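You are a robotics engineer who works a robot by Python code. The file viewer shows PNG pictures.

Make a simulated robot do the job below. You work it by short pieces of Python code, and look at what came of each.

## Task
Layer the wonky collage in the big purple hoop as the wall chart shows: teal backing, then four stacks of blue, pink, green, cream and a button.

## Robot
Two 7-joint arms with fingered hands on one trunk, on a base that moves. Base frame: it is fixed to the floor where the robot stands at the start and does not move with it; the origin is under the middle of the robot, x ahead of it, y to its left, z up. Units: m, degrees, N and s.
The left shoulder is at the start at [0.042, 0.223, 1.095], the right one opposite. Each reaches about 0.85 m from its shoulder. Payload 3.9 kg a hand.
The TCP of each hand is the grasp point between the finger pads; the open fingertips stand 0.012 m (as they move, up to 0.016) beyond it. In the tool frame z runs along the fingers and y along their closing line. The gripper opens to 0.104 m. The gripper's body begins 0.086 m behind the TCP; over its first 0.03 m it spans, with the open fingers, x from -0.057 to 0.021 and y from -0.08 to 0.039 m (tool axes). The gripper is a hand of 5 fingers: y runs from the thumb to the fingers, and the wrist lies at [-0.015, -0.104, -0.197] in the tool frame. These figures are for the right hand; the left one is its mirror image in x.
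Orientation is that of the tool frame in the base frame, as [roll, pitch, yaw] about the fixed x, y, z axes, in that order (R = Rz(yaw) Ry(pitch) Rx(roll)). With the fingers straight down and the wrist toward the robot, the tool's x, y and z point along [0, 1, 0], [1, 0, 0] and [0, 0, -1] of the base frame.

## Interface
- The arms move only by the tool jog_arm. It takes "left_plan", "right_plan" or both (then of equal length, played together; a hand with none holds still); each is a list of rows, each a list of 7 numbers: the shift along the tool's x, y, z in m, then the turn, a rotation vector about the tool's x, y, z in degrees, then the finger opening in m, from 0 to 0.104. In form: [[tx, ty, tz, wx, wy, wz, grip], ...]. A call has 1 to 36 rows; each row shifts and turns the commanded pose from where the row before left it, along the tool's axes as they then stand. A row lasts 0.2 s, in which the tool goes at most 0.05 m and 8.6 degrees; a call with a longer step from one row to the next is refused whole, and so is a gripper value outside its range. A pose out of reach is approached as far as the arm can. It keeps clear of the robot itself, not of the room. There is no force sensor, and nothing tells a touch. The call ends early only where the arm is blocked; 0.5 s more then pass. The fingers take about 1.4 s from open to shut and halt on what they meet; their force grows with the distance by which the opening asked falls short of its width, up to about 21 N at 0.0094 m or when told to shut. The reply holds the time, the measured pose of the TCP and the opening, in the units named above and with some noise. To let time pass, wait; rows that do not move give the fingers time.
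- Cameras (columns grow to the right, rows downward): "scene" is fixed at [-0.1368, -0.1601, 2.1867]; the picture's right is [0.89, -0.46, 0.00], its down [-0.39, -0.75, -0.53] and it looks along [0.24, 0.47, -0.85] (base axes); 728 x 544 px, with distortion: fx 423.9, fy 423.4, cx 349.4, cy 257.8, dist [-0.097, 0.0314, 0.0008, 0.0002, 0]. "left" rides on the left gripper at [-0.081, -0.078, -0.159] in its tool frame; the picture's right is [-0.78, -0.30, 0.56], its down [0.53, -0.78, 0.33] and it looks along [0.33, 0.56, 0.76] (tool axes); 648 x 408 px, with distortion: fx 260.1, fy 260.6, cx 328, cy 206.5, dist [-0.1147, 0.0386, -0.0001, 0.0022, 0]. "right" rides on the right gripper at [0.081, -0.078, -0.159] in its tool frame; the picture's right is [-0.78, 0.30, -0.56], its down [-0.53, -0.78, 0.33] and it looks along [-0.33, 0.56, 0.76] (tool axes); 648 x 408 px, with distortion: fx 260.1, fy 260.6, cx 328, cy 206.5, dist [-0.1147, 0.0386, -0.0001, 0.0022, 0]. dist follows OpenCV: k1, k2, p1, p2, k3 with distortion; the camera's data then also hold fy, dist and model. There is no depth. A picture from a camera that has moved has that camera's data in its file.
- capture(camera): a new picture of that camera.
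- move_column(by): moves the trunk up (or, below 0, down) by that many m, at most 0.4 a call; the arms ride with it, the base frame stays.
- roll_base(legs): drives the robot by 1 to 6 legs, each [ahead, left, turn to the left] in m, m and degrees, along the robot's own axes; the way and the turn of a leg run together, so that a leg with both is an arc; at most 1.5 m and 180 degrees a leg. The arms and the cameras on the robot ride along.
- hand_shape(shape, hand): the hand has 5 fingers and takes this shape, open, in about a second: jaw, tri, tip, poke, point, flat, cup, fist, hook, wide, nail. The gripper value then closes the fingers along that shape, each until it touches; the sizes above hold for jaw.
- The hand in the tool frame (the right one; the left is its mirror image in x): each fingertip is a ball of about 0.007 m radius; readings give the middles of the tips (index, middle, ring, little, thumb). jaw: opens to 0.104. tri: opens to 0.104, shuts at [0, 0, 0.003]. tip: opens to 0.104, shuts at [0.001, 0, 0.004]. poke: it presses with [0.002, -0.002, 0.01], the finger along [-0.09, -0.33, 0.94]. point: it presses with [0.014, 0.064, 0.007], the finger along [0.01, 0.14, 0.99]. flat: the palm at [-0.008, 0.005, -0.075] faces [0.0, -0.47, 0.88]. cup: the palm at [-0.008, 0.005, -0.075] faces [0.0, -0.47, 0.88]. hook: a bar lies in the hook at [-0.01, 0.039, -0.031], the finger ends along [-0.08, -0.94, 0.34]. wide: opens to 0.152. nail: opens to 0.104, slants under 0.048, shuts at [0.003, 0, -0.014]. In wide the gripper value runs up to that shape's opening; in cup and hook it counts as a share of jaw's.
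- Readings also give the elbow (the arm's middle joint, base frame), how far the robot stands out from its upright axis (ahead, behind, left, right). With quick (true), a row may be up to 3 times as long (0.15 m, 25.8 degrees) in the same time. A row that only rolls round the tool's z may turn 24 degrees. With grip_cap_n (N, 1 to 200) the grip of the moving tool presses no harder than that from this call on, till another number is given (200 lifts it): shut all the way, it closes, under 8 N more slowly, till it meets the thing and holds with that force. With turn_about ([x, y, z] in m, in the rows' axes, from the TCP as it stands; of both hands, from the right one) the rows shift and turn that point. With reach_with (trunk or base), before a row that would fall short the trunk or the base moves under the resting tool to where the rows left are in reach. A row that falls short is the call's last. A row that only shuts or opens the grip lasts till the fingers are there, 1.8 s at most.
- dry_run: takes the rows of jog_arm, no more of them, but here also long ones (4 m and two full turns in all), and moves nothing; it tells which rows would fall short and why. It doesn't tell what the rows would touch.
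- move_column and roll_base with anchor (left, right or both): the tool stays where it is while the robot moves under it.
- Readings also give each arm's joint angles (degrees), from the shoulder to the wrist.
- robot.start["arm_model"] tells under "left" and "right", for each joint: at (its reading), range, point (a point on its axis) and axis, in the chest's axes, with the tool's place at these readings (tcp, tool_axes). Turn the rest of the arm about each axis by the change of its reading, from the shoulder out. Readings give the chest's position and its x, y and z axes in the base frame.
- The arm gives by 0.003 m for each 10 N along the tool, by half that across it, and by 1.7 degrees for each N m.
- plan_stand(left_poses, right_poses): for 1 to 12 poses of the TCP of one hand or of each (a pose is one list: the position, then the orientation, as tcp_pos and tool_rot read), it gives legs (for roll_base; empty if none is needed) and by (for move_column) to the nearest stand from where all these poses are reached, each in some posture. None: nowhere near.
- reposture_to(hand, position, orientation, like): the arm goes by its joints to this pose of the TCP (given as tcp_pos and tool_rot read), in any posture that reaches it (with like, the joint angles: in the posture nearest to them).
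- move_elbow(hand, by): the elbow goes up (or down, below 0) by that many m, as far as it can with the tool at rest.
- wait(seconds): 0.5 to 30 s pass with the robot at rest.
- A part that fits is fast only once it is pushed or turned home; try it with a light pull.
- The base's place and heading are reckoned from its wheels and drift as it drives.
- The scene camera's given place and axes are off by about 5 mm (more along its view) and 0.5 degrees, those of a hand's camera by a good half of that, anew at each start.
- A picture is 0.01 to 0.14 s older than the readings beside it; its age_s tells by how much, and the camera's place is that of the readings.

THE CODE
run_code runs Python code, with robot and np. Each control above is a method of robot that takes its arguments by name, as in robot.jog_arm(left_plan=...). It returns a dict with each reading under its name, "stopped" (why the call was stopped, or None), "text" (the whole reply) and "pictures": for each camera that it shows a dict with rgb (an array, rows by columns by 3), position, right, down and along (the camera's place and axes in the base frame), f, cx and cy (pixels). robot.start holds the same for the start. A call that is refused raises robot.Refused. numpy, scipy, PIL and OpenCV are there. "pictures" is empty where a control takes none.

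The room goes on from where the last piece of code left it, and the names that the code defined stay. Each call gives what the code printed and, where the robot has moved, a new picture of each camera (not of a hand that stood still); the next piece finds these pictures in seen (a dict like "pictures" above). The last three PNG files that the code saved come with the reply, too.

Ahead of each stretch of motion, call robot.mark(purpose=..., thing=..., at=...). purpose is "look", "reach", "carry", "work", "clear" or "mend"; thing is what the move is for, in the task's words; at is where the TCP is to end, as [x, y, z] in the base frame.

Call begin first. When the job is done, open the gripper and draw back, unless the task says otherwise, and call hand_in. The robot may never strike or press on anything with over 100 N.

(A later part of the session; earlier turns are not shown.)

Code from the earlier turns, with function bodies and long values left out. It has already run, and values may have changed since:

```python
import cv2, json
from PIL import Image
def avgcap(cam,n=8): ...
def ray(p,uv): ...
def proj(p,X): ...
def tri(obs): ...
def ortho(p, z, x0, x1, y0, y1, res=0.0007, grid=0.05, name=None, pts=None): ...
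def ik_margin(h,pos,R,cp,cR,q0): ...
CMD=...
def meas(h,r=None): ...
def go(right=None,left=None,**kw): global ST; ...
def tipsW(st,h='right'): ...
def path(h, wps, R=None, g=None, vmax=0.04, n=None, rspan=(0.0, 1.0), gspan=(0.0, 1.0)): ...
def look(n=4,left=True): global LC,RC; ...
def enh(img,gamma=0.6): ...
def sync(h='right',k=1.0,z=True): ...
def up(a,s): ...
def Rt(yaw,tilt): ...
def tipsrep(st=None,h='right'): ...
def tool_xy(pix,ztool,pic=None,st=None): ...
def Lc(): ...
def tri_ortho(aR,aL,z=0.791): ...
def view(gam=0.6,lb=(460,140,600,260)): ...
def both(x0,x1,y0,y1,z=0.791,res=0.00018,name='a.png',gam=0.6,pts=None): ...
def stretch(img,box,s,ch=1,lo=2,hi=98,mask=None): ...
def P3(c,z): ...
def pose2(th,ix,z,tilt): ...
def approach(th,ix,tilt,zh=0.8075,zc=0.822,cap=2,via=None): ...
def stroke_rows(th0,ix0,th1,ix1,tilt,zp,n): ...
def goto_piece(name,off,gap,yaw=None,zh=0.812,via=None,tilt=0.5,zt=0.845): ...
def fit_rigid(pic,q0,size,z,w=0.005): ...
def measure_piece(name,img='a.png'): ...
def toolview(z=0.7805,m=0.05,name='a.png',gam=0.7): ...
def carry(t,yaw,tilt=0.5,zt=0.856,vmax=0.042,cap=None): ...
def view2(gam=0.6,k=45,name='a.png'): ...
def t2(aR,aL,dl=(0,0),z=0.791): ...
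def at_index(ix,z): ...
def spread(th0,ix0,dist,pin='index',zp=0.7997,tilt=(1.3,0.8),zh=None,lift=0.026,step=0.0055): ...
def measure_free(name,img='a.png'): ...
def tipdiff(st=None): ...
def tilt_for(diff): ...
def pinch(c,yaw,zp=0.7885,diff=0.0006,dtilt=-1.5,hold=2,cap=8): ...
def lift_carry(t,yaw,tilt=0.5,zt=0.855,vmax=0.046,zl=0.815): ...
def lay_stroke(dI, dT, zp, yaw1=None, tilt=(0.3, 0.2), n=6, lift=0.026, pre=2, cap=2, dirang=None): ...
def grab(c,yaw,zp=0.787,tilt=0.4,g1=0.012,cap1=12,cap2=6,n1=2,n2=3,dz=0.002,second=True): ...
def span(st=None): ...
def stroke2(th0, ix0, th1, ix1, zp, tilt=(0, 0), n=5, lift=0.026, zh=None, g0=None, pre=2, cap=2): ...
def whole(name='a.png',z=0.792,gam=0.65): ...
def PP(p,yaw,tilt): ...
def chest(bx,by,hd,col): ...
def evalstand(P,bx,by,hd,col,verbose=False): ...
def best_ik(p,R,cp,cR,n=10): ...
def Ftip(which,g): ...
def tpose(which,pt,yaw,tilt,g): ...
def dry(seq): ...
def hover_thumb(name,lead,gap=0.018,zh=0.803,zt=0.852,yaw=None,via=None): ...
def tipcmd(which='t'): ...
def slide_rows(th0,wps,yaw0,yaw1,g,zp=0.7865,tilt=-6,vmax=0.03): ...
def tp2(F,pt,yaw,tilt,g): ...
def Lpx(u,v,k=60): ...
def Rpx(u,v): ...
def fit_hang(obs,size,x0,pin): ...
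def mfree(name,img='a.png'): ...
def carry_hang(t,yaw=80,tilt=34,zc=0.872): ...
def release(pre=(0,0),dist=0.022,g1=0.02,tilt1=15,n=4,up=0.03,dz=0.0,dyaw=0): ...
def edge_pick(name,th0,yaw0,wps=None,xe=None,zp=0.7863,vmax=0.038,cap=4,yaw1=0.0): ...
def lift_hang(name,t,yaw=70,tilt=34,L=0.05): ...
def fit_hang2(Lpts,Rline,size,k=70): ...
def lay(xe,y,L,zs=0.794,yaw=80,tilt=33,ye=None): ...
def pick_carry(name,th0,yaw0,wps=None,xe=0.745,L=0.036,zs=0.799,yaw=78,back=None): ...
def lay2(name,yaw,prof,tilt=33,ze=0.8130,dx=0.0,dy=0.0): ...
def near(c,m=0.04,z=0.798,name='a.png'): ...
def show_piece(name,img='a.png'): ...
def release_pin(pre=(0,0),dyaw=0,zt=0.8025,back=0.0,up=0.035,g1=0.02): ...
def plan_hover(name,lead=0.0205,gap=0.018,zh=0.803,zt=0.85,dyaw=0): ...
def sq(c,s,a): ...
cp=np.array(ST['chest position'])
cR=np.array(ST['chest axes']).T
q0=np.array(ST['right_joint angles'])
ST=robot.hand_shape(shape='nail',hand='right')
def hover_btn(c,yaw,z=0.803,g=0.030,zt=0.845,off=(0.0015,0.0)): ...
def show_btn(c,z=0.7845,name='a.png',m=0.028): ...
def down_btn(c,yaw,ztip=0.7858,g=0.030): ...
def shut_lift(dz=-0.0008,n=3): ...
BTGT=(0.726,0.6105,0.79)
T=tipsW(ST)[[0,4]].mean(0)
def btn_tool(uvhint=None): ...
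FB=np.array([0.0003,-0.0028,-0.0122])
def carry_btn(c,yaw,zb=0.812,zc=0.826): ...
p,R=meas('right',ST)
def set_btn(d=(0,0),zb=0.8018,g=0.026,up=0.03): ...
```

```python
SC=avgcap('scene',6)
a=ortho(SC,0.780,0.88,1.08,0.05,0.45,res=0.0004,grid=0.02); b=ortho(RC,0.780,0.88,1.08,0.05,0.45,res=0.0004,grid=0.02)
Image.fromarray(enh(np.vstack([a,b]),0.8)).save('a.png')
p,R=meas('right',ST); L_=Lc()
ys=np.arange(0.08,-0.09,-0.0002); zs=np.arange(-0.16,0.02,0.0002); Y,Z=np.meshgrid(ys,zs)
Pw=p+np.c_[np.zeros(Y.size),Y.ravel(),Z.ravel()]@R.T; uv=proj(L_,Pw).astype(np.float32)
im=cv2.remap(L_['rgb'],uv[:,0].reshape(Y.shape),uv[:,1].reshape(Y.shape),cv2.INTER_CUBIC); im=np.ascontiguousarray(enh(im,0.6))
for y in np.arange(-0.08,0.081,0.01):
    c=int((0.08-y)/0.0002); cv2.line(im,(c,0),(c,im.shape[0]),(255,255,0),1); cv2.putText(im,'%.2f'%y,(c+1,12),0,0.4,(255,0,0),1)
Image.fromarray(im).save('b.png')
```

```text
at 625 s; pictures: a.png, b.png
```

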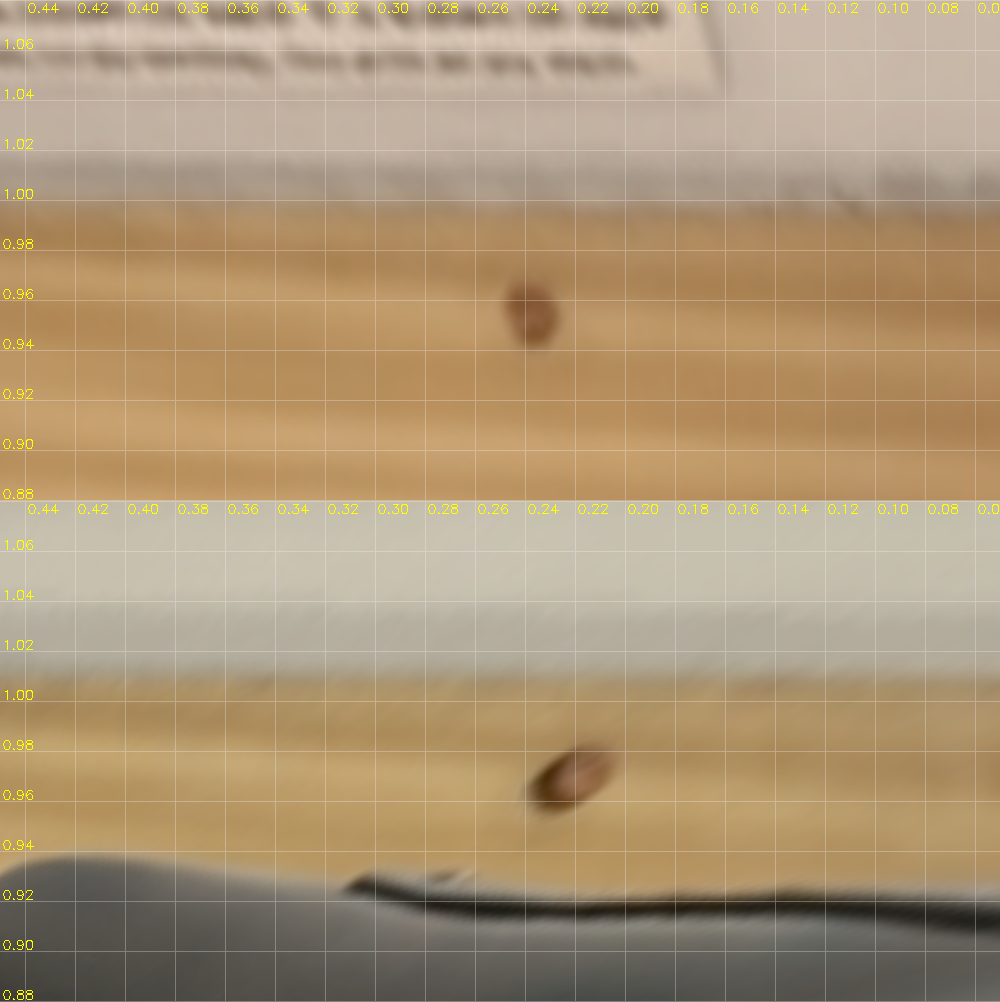

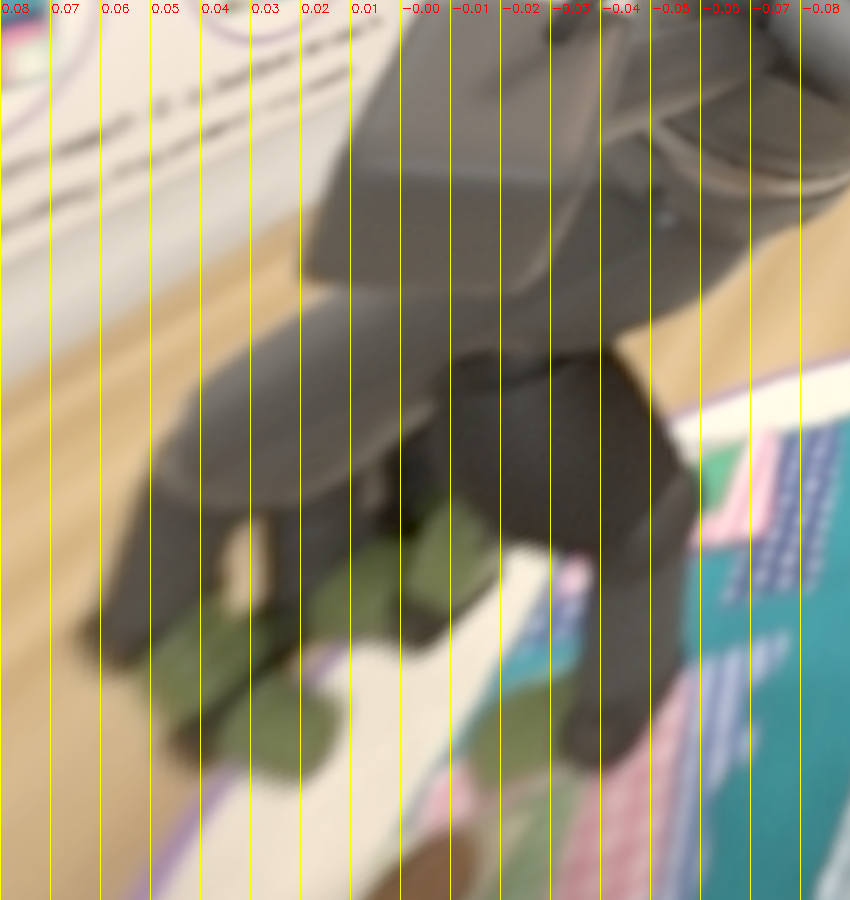

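```python
Image.fromarray(up(enh(SC['rgb'],0.8)[90:400,470:700],4)).save('a.png')
Image.fromarray(up(enh(RC['rgb'],0.8)[0:260,330:648],4)).save('b.png')
```

```text
at 625 s; pictures: a.png, b.png
```

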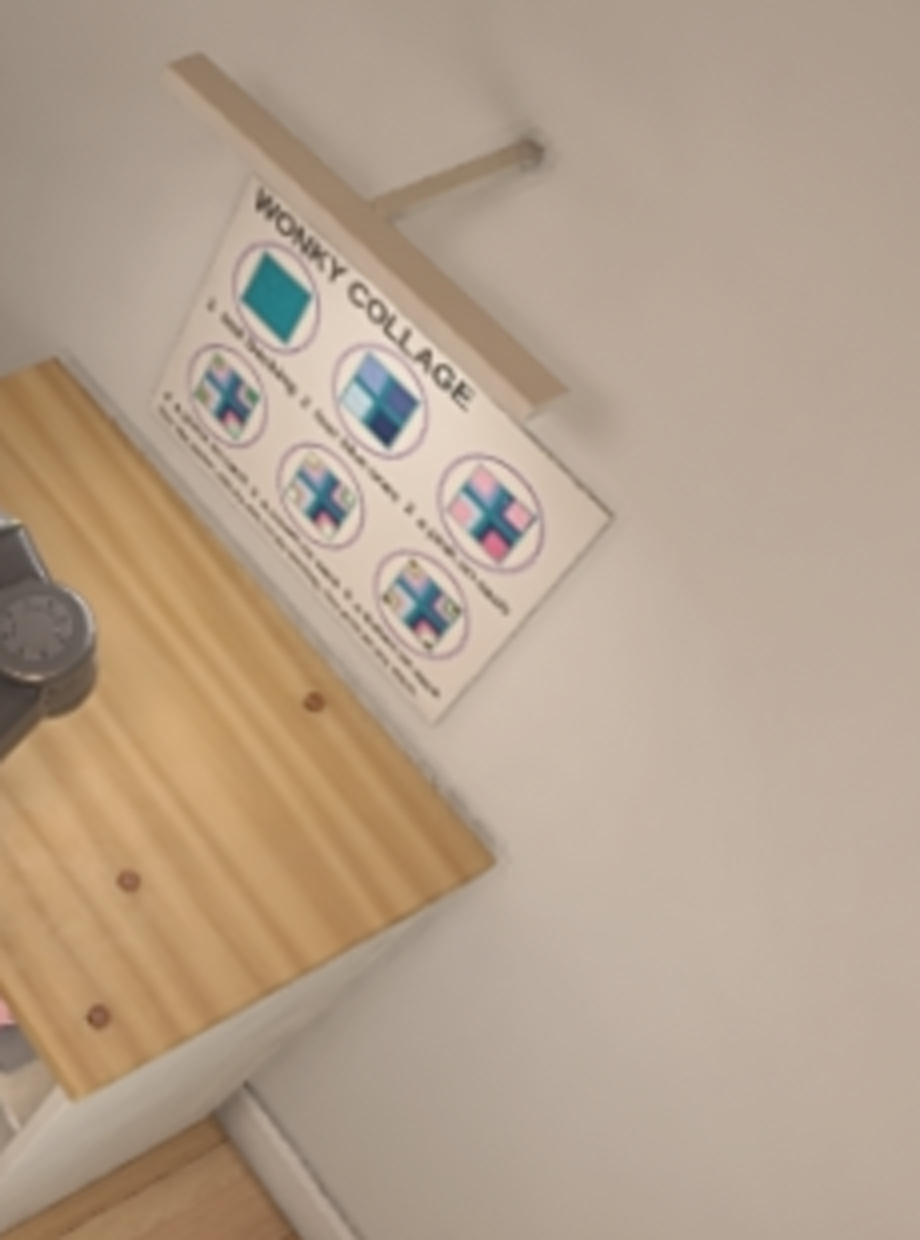

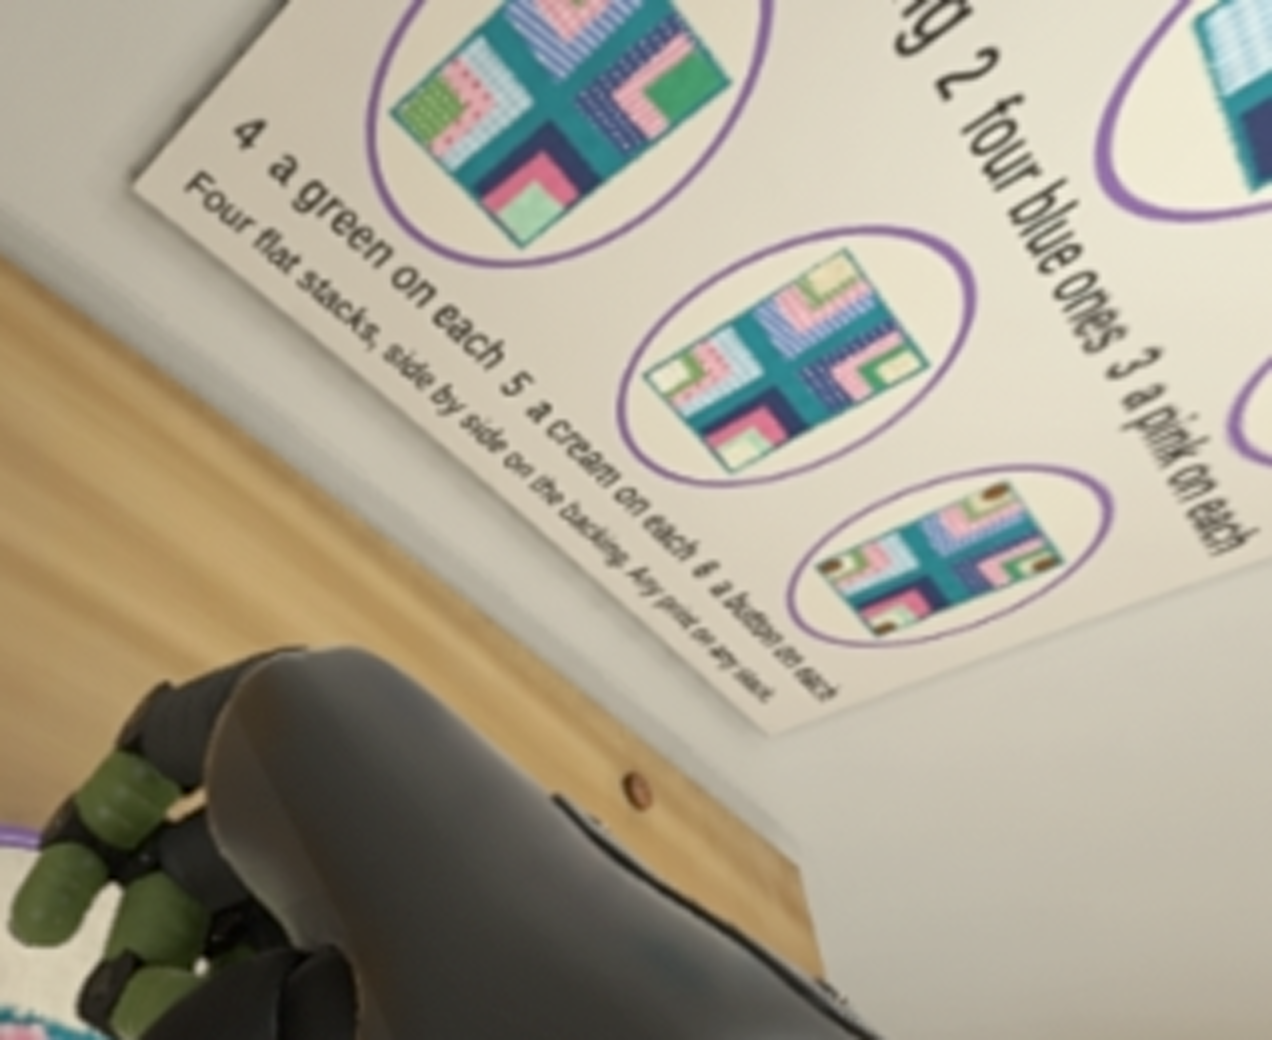

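```python
s=lambda x,y:np.array([470+x/4-0.375,90+y/4-0.375]); r_=lambda x,y:np.array([330+x/4-0.375,y/4-0.375])
for n,a,b in (('chart BR',s(435,722),r_(771,736)),('chart BL',s(150,410),r_(133,186)),('button',s(314,702),r_(638,790)),('table corner',s(496,858),r_(798,868)),('c6 centre',s(421,603),r_(935,559))):
    X,e=tri([(SC,a),(RC,b)]); print(n,np.round(X,4),e)
def hit(cam,uv,z): 
    d=ray(cam,uv)[0]; o=np.array(cam['position']); return o+d*(z-o[2])/d[2]
print('skirting',hit(SC,s(222,1130),0),hit(SC,s(300,1238),0))
for yaw in (20,30,40,50,60,70,80,90,100,110,120,130,140,150):
    R=Rt(yaw,0); out=[]
    for nm,F,rad in (('knuckle',(0.004,0.056,-0.033),0.009),('body',(0.021,0.039,-0.086),0),('mid',(-0.012,0.045,-0.06),0.008),('ring',(-0.045,0.04,-0.07),0.008),('cam',(0.081,-0.078,-0.159),0.025)):
        out.append((nm,round(float((R@np.array(F))[0]+rad),3)))
    print(yaw,out,ik_margin('right',(0.957,0.235,0.772),R,cp,cR,q0)[:2])
```

```text
chart BR [1.0134 0.1526 0.8248] [array([ 0.2, -0.3]), array([-0.3,  0.7])]
chart BL [1.0193 0.5963 0.8193] [array([ 0.2, -0.8]), array([-0.2,  3. ])]
button [0.9556 0.2376 0.7848] [array([ 0.7, -0.8]), array([-0.8,  1.9])]
table corner [0.9977 0.0221 0.7826] [array([ 0.6, -0.6]), array([-0.5,  1.2])]
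c6 centre [1.0139 0.2347 0.9237] [array([ 0.5, -1. ]), array([-1.1,  2.4])]
skirting [ 9.96089287e-01 -5.32112839e-04  0.00000000e+00] [ 0.99572328 -0.16288406  0.        ]
20 [('knuckle', 0.032), ('body', 0.033), ('mid', 0.012), ('ring', -0.021), ('cam', 0.074)] (np.float64(0.0), np.float64(25.0))
30 [('knuckle', 0.04), ('body', 0.038), ('mid', 0.02), ('ring', -0.011), ('cam', 0.056)] (np.float64(0.0), np.float64(29.0))
40 [('knuckle', 0.048), ('body', 0.041), ('mid', 0.028), ('ring', -0.001), ('cam', 0.037)] (np.float64(0.0), np.float64(29.0))
50 [('knuckle', 0.054), ('body', 0.043), ('mid', 0.035), ('ring', 0.01), ('cam', 0.017)] (np.float64(0.0), np.float64(30.0))
60 [('knuckle', 0.059), ('body', 0.044), ('mid', 0.041), ('ring', 0.02), ('cam', -0.002)] (np.float64(0.0), np.float64(31.0))
70 [('knuckle', 0.063), ('body', 0.044), ('mid', 0.046), ('ring', 0.03), ('cam', -0.021)] (np.float64(0.0), np.float64(32.0))
80 [('knuckle', 0.065), ('body', 0.042), ('mid', 0.05), ('ring', 0.04), ('cam', -0.038)] (np.float64(0.0), np.float64(35.0))
90 [('knuckle', 0.065), ('body', 0.039), ('mid', 0.053), ('ring', 0.048), ('cam', -0.053)] (np.float64(0.0), np.float64(28.0))
100 [('knuckle', 0.063), ('body', 0.035), ('mid', 0.054), ('ring', 0.055), ('cam', -0.066)] (np.float64(0.0), np.float64(13.0))
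110 [('knuckle', 0.06), ('body', 0.029), ('mid', 0.054), ('ring', 0.061), ('cam', -0.076)] (np.float64(0.004), np.float64(0.0))
120 [('knuckle', 0.055), ('body', 0.023), ('mid', 0.053), ('ring', 0.065), ('cam', -0.083)] (np.float64(0.025), np.float64(0.0))
130 [('knuckle', 0.049), ('body', 0.016), ('mid', 0.05), ('ring', 0.068), ('cam', -0.087)] (np.float64(0.045), np.float64(0.0))
140 [('knuckle', 0.042), ('body', 0.009), ('mid', 0.046), ('ring', 0.068), ('cam', -0.087)] (np.float64(0.063), np.float64(0.0))
150 [('knuckle', 0.034), ('body', 0.001), ('mid', 0.041), ('ring', 0.067), ('cam', -0.084)] (np.float64(0.08), np.float64(0.0))
at 625 s; pictures: none, as the robot has not moved
```

```python
r=hover_btn((0.951,0.2375),42,z=0.795,zt=0.83,off=(0.0013,-0.001))
if r: show_btn((0.956,0.2375))
```

```text
t 628.3 stop None pos [0.953  0.2359 0.7975] rot [179.9, 0.0, 42.1] err mm [2.3 0.  2.5] gap 0.0279 q [126.3, 19.1, -101.7, 53.3, -111.9, 86.3, -98.4]
   idx [ 0.0023  0.0216 -0.013 ] thumb [ 0.0022 -0.0229 -0.014 ]
   tips W [[0.9692, 0.2214, 0.8105], [0.9393, 0.2544, 0.8115]] span 0.0445
at 628 s; pictures: scene, right, a.png
```

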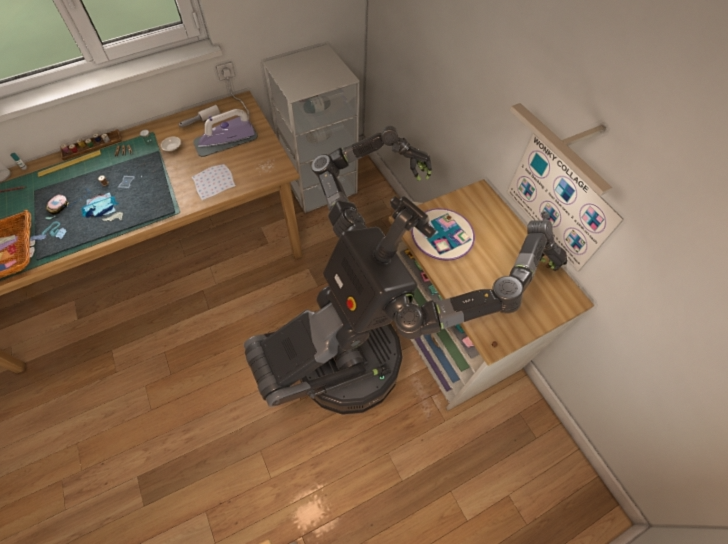

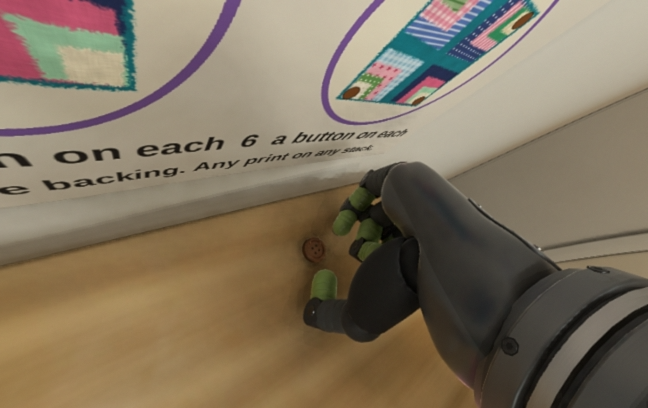

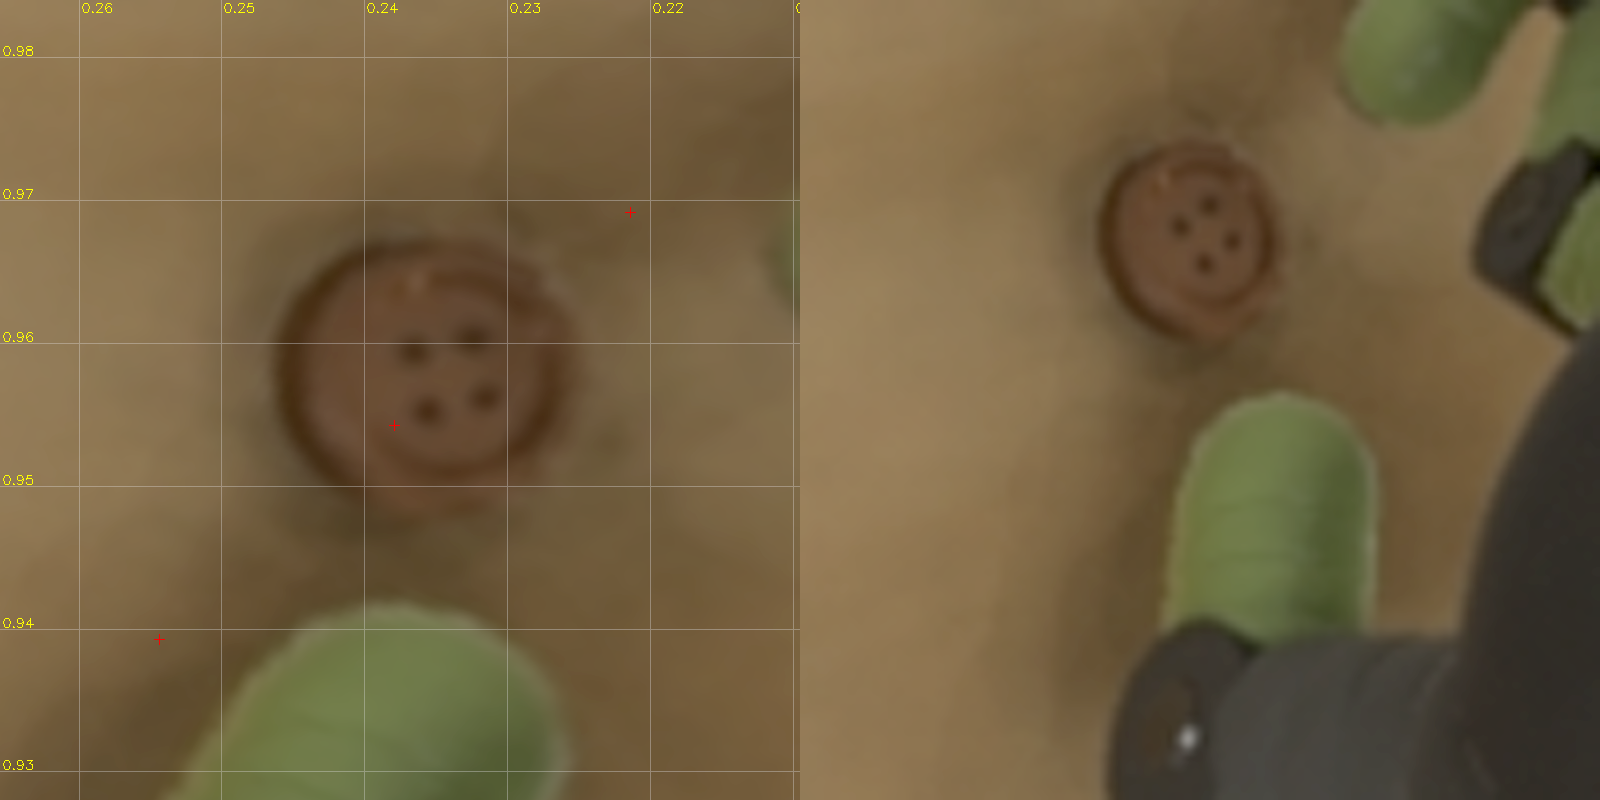

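```python
r=down_btn((0.9572,0.2345),42)
show_btn((0.9575,0.2345))
```

```text
t 629.5 stop None pos [0.9543 0.2321 0.7731] rot [180.0, -0.2, 42.0] err mm [-1.7 -0.4  0.8] gap 0.0298 q [124.1, 19.6, -102.4, 53.5, -113.0, 84.2, -97.3]
   idx [ 0.002   0.0222 -0.0148] thumb [ 0.0016 -0.0234 -0.015 ]
   tips W [[0.9706, 0.2169, 0.7879], [0.9398, 0.2505, 0.7881]] span 0.0456
at 630 s; pictures: scene, right, a.png
```

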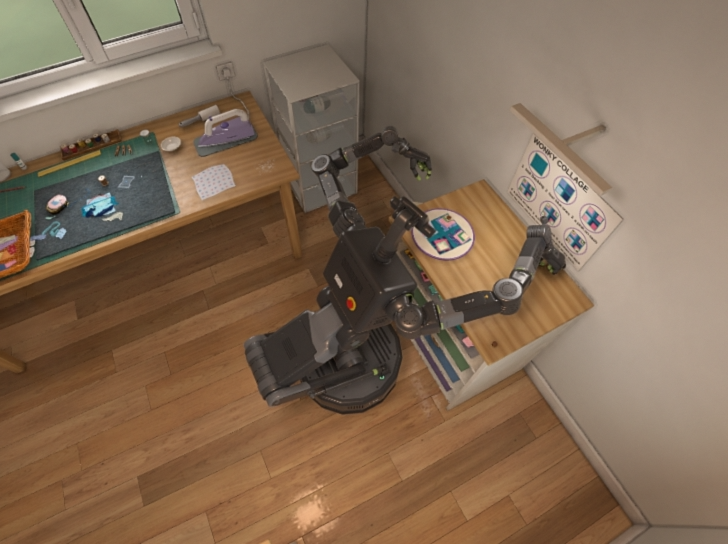

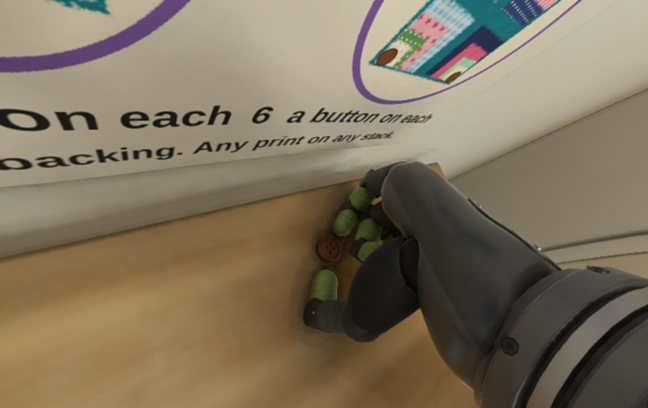

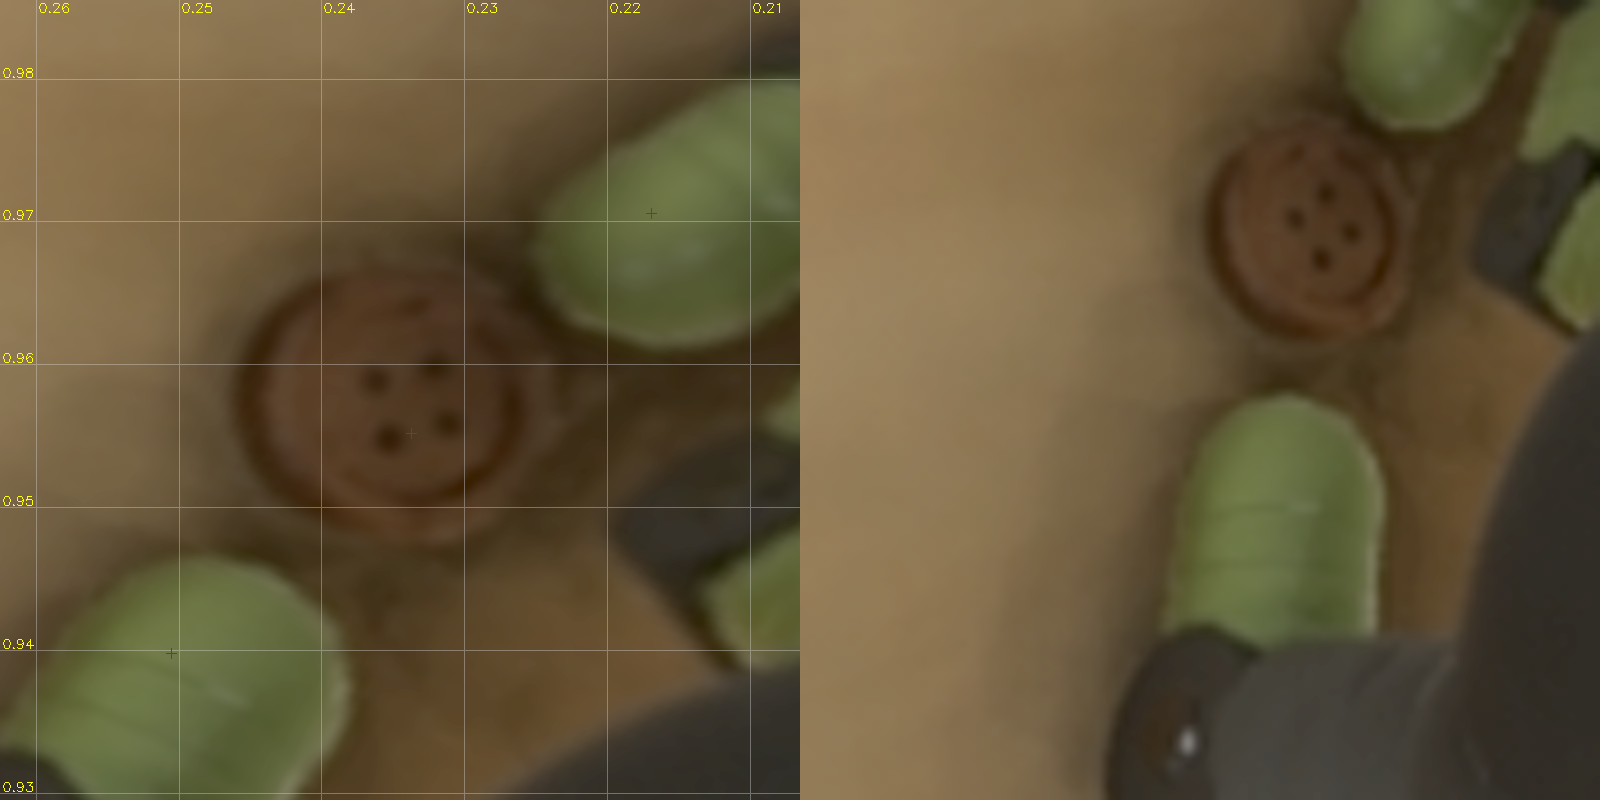

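```python
BTGT=(0.731,0.501,0.79)
r=shut_lift(dz=-0.0008,n=2)
T=tipsW(ST)[[0,4]].mean(0); show_btn(T[:2],z=ST['right_tcp_pos'][2]+0.0122)
```

```text
t 630.7 stop None pos [0.9546 0.2321 0.7736] rot [179.9, -0.3, 42.0] err mm [-1.4 -0.4  2.1] gap 0.0158 q [124.1, 19.6, -102.4, 53.5, -113.0, 84.1, -97.2]
   idx [ 0.0033  0.014  -0.0141] thumb [ 0.0018 -0.0173 -0.0145]
   tips W [[0.9663, 0.2239, 0.7877], [0.9443, 0.2461, 0.7881]] span 0.0313
t 631.6 stop None pos [0.9552 0.2312 0.7884] rot [180.0, -0.1, 42.0] err mm [-0.8 -1.3  0.9] gap 0.0137 q [125.4, 19.3, -101.9, 52.7, -112.3, 85.2, -98.6]
   idx [ 0.0028  0.0129 -0.0142] thumb [ 0.0019 -0.0163 -0.015 ]
   tips W [[0.9659, 0.2235, 0.8026], [0.9457, 0.2446, 0.8034]] span 0.0292
at 632 s; pictures: scene, right, a.png
```

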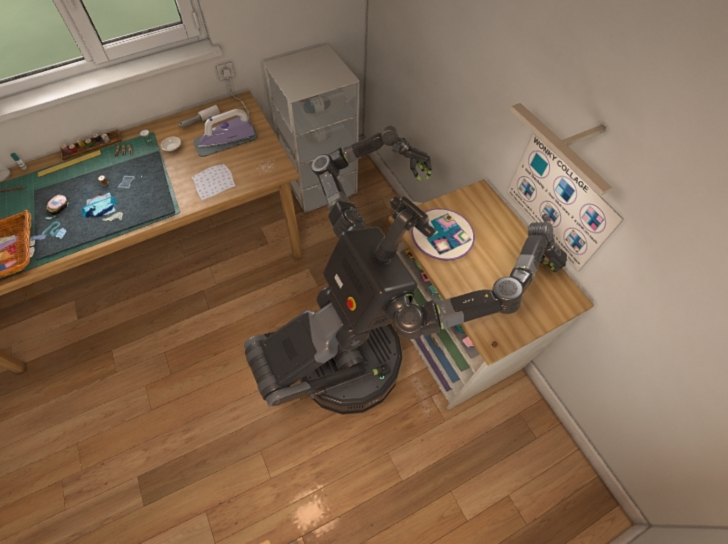

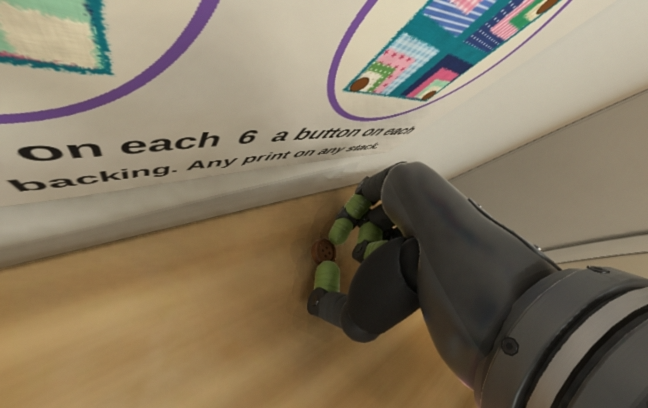

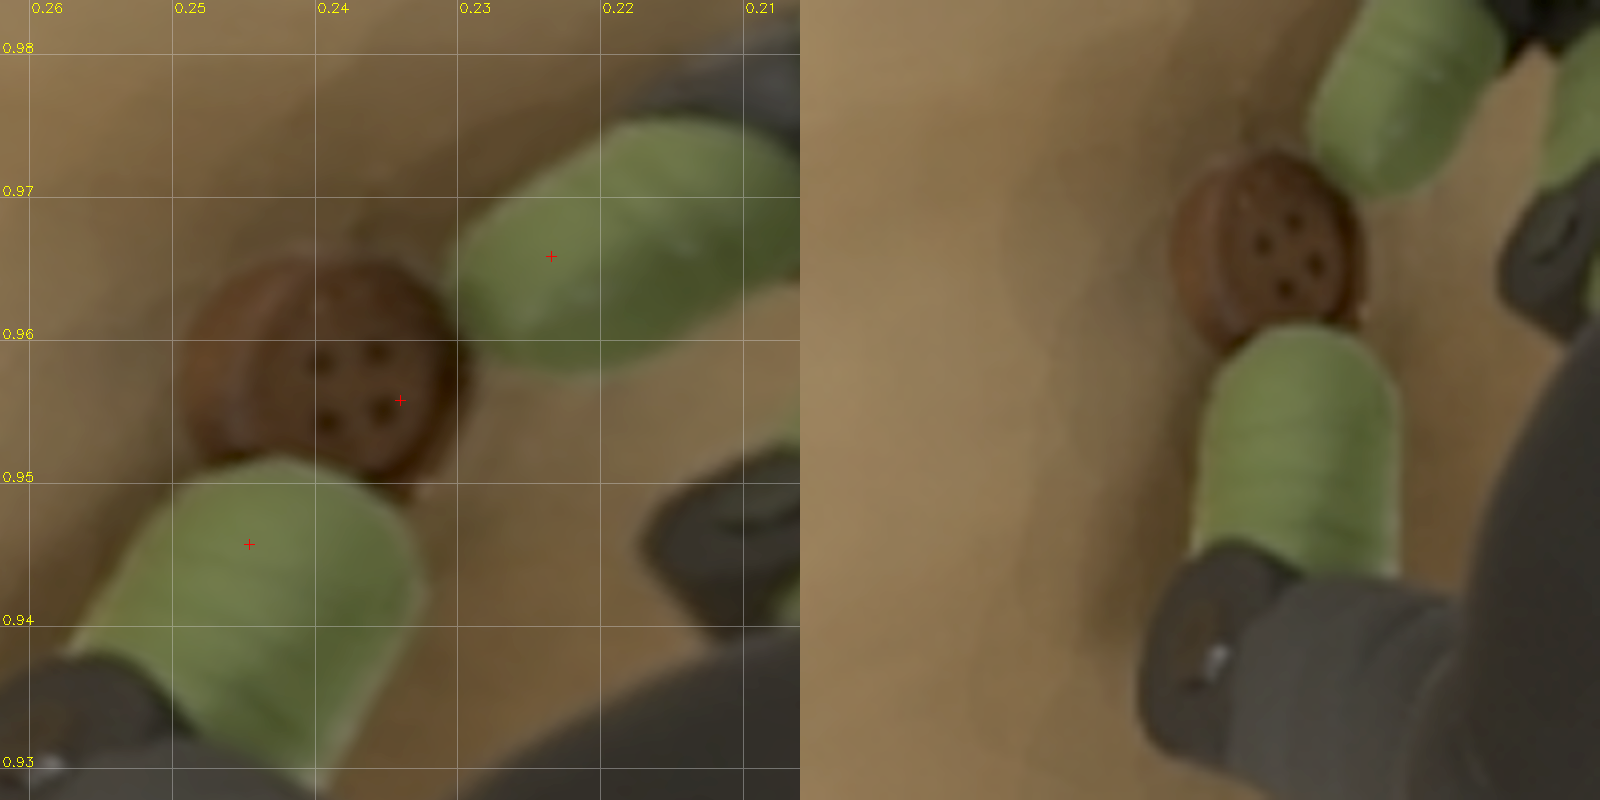

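```python
FB=np.array([0.0042,-0.003,-0.0122])
def carry_btn(c,yaw,zb=0.813,zc=0.826,vmax=0.046,rs=0.05):
    sync('right'); p0=CMD['right']['p'].copy(); t,R,_=tp2(FB,P3(c,zb),yaw,0,0); d=t[:2]-p0[:2]; L=np.linalg.norm(d)
    wps=[np.r_[p0[:2]+d*min(0.25,0.05/L),zc-0.014],np.r_[p0[:2]+d*0.5,zc],np.r_[t[:2]-d*min(0.25,0.035/L),zc-0.008],t]
    seq=path('right',wps,R=R,g=0.0,vmax=vmax,rspan=(rs,0.9))
    if not dry(seq): return None
    r=go(seq); tipsrep(); return r
r=carry_btn((0.7305,0.501),55,zc=0.82,vmax=0.036,rs=0.3)
look(4); near((0.731,0.501),m=0.03,z=0.798); view2(name='b.png',k=36)
p,R=meas('right',ST); print(p+R@FB, RC['position'])
```

```text
t 634.9 stop None pos [0.7316 0.4965 0.7984] rot [179.8, 0.3, 54.7] err mm [ 1.1  0.7 -2.4] gap 0.0132 q [137.1, 3.0, -100.2, 93.6, -97.3, 100.5, -58.8]
   idx [ 0.0028  0.0129 -0.0142] thumb [ 0.0019 -0.0163 -0.015 ]
   tips W [[0.7437, 0.4914, 0.8126], [0.7194, 0.5076, 0.8133]] span 0.0292
[0.7315807  0.50173799 0.8105673 ] [0.71515144 0.60853338 0.95698824]
at 635 s; pictures: scene, right, a.png, b.png
```

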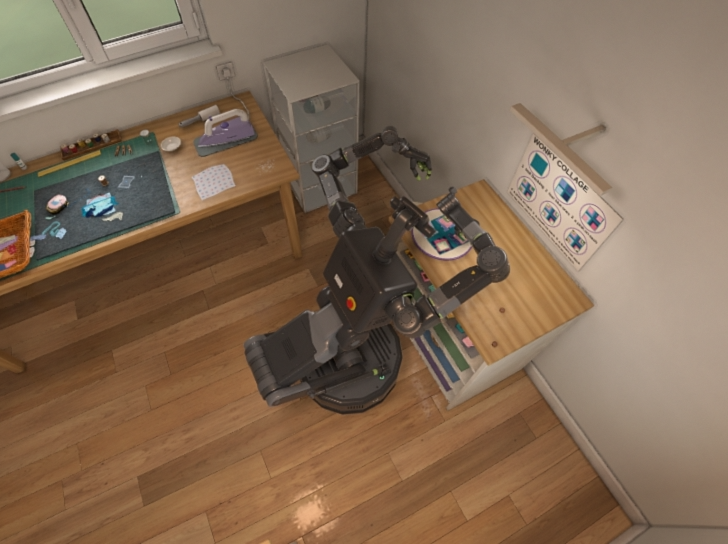

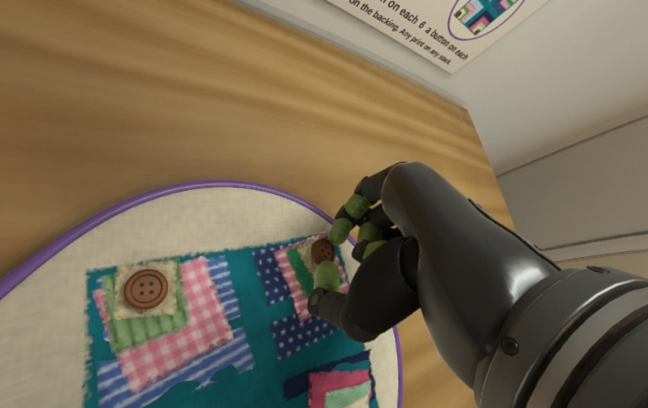

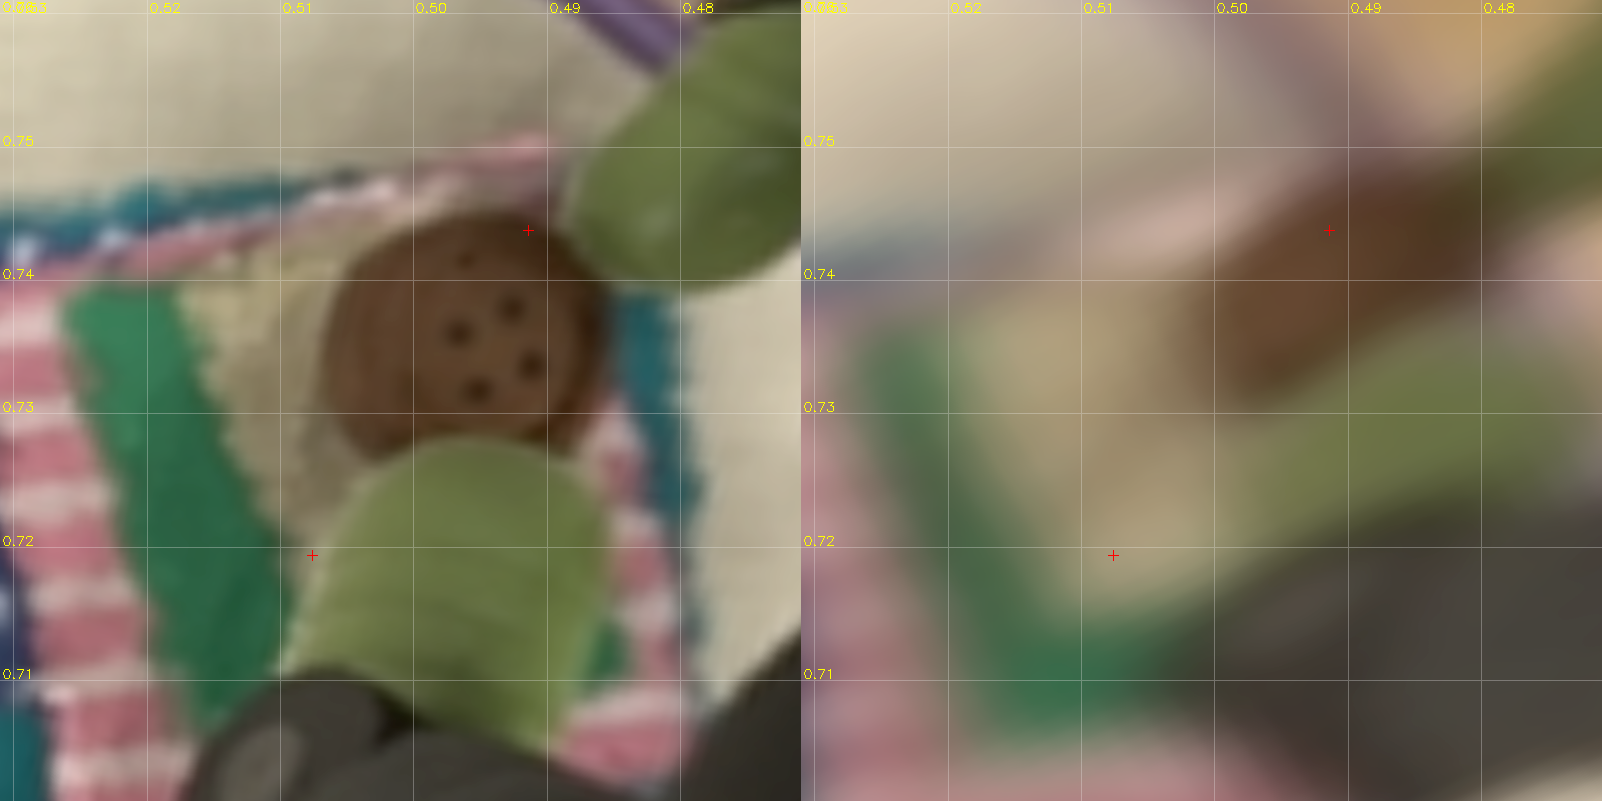

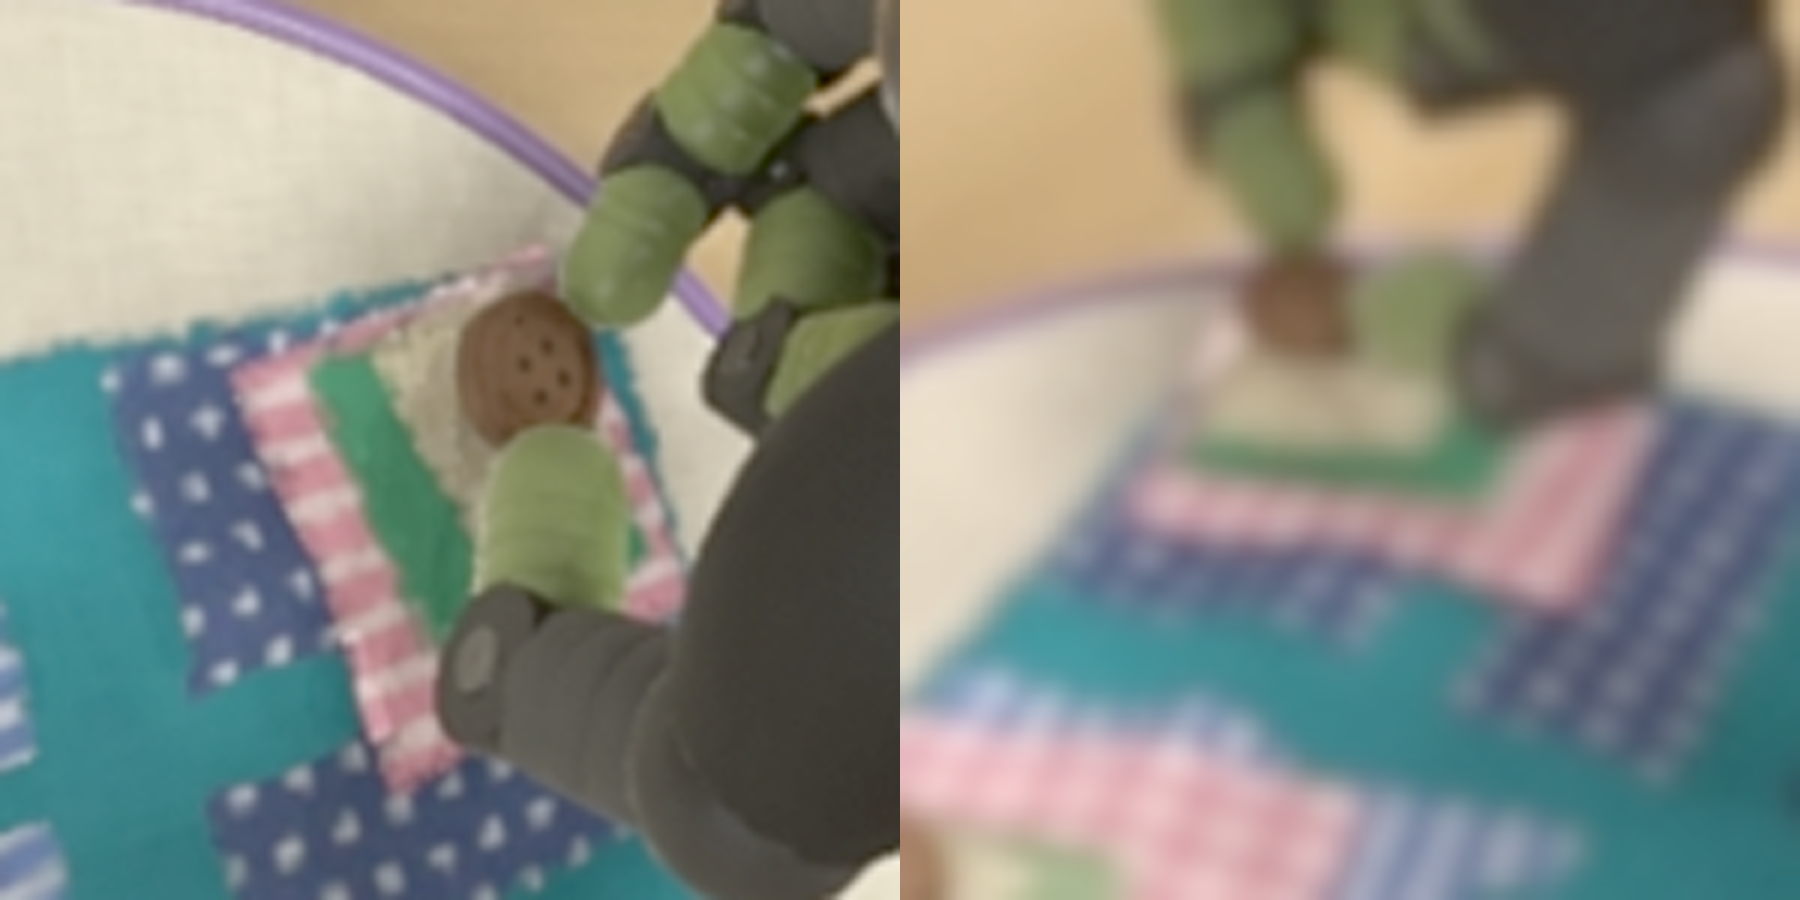

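```python
r=set_btn((-0.0018,-0.0004),zb=0.8025)
look(3); near((0.731,0.501),m=0.03,z=0.799); view2(name='b.png',k=40)
```

```text
t 635.8 stop None pos [0.7286 0.4965 0.7915] rot [179.9, 0.3, 54.7] err mm [-1.2  0.4  1.2] gap 0.0132 q [136.4, 2.9, -100.6, 94.3, -97.7, 100.2, -57.8]
   idx [ 0.0028  0.0129 -0.0142] thumb [ 0.0019 -0.0163 -0.015 ]
   tips W [[0.7408, 0.4914, 0.8057], [0.7164, 0.5075, 0.8065]] span 0.0292
t 637.9 stop None pos [0.7277 0.4969 0.8214] rot [179.9, 0.3, 54.7] err mm [-2.1  0.8  1.1] gap 0.0248 q [138.9, 3.2, -98.4, 92.8, -95.6, 102.1, -60.3]
   idx [ 0.002   0.0197 -0.0131] thumb [ 0.002  -0.0214 -0.0151]
   tips W [[0.745, 0.4872, 0.8345], [0.7114, 0.511, 0.8365]] span 0.0411
at 638 s; pictures: scene, right, a.png, b.png
```

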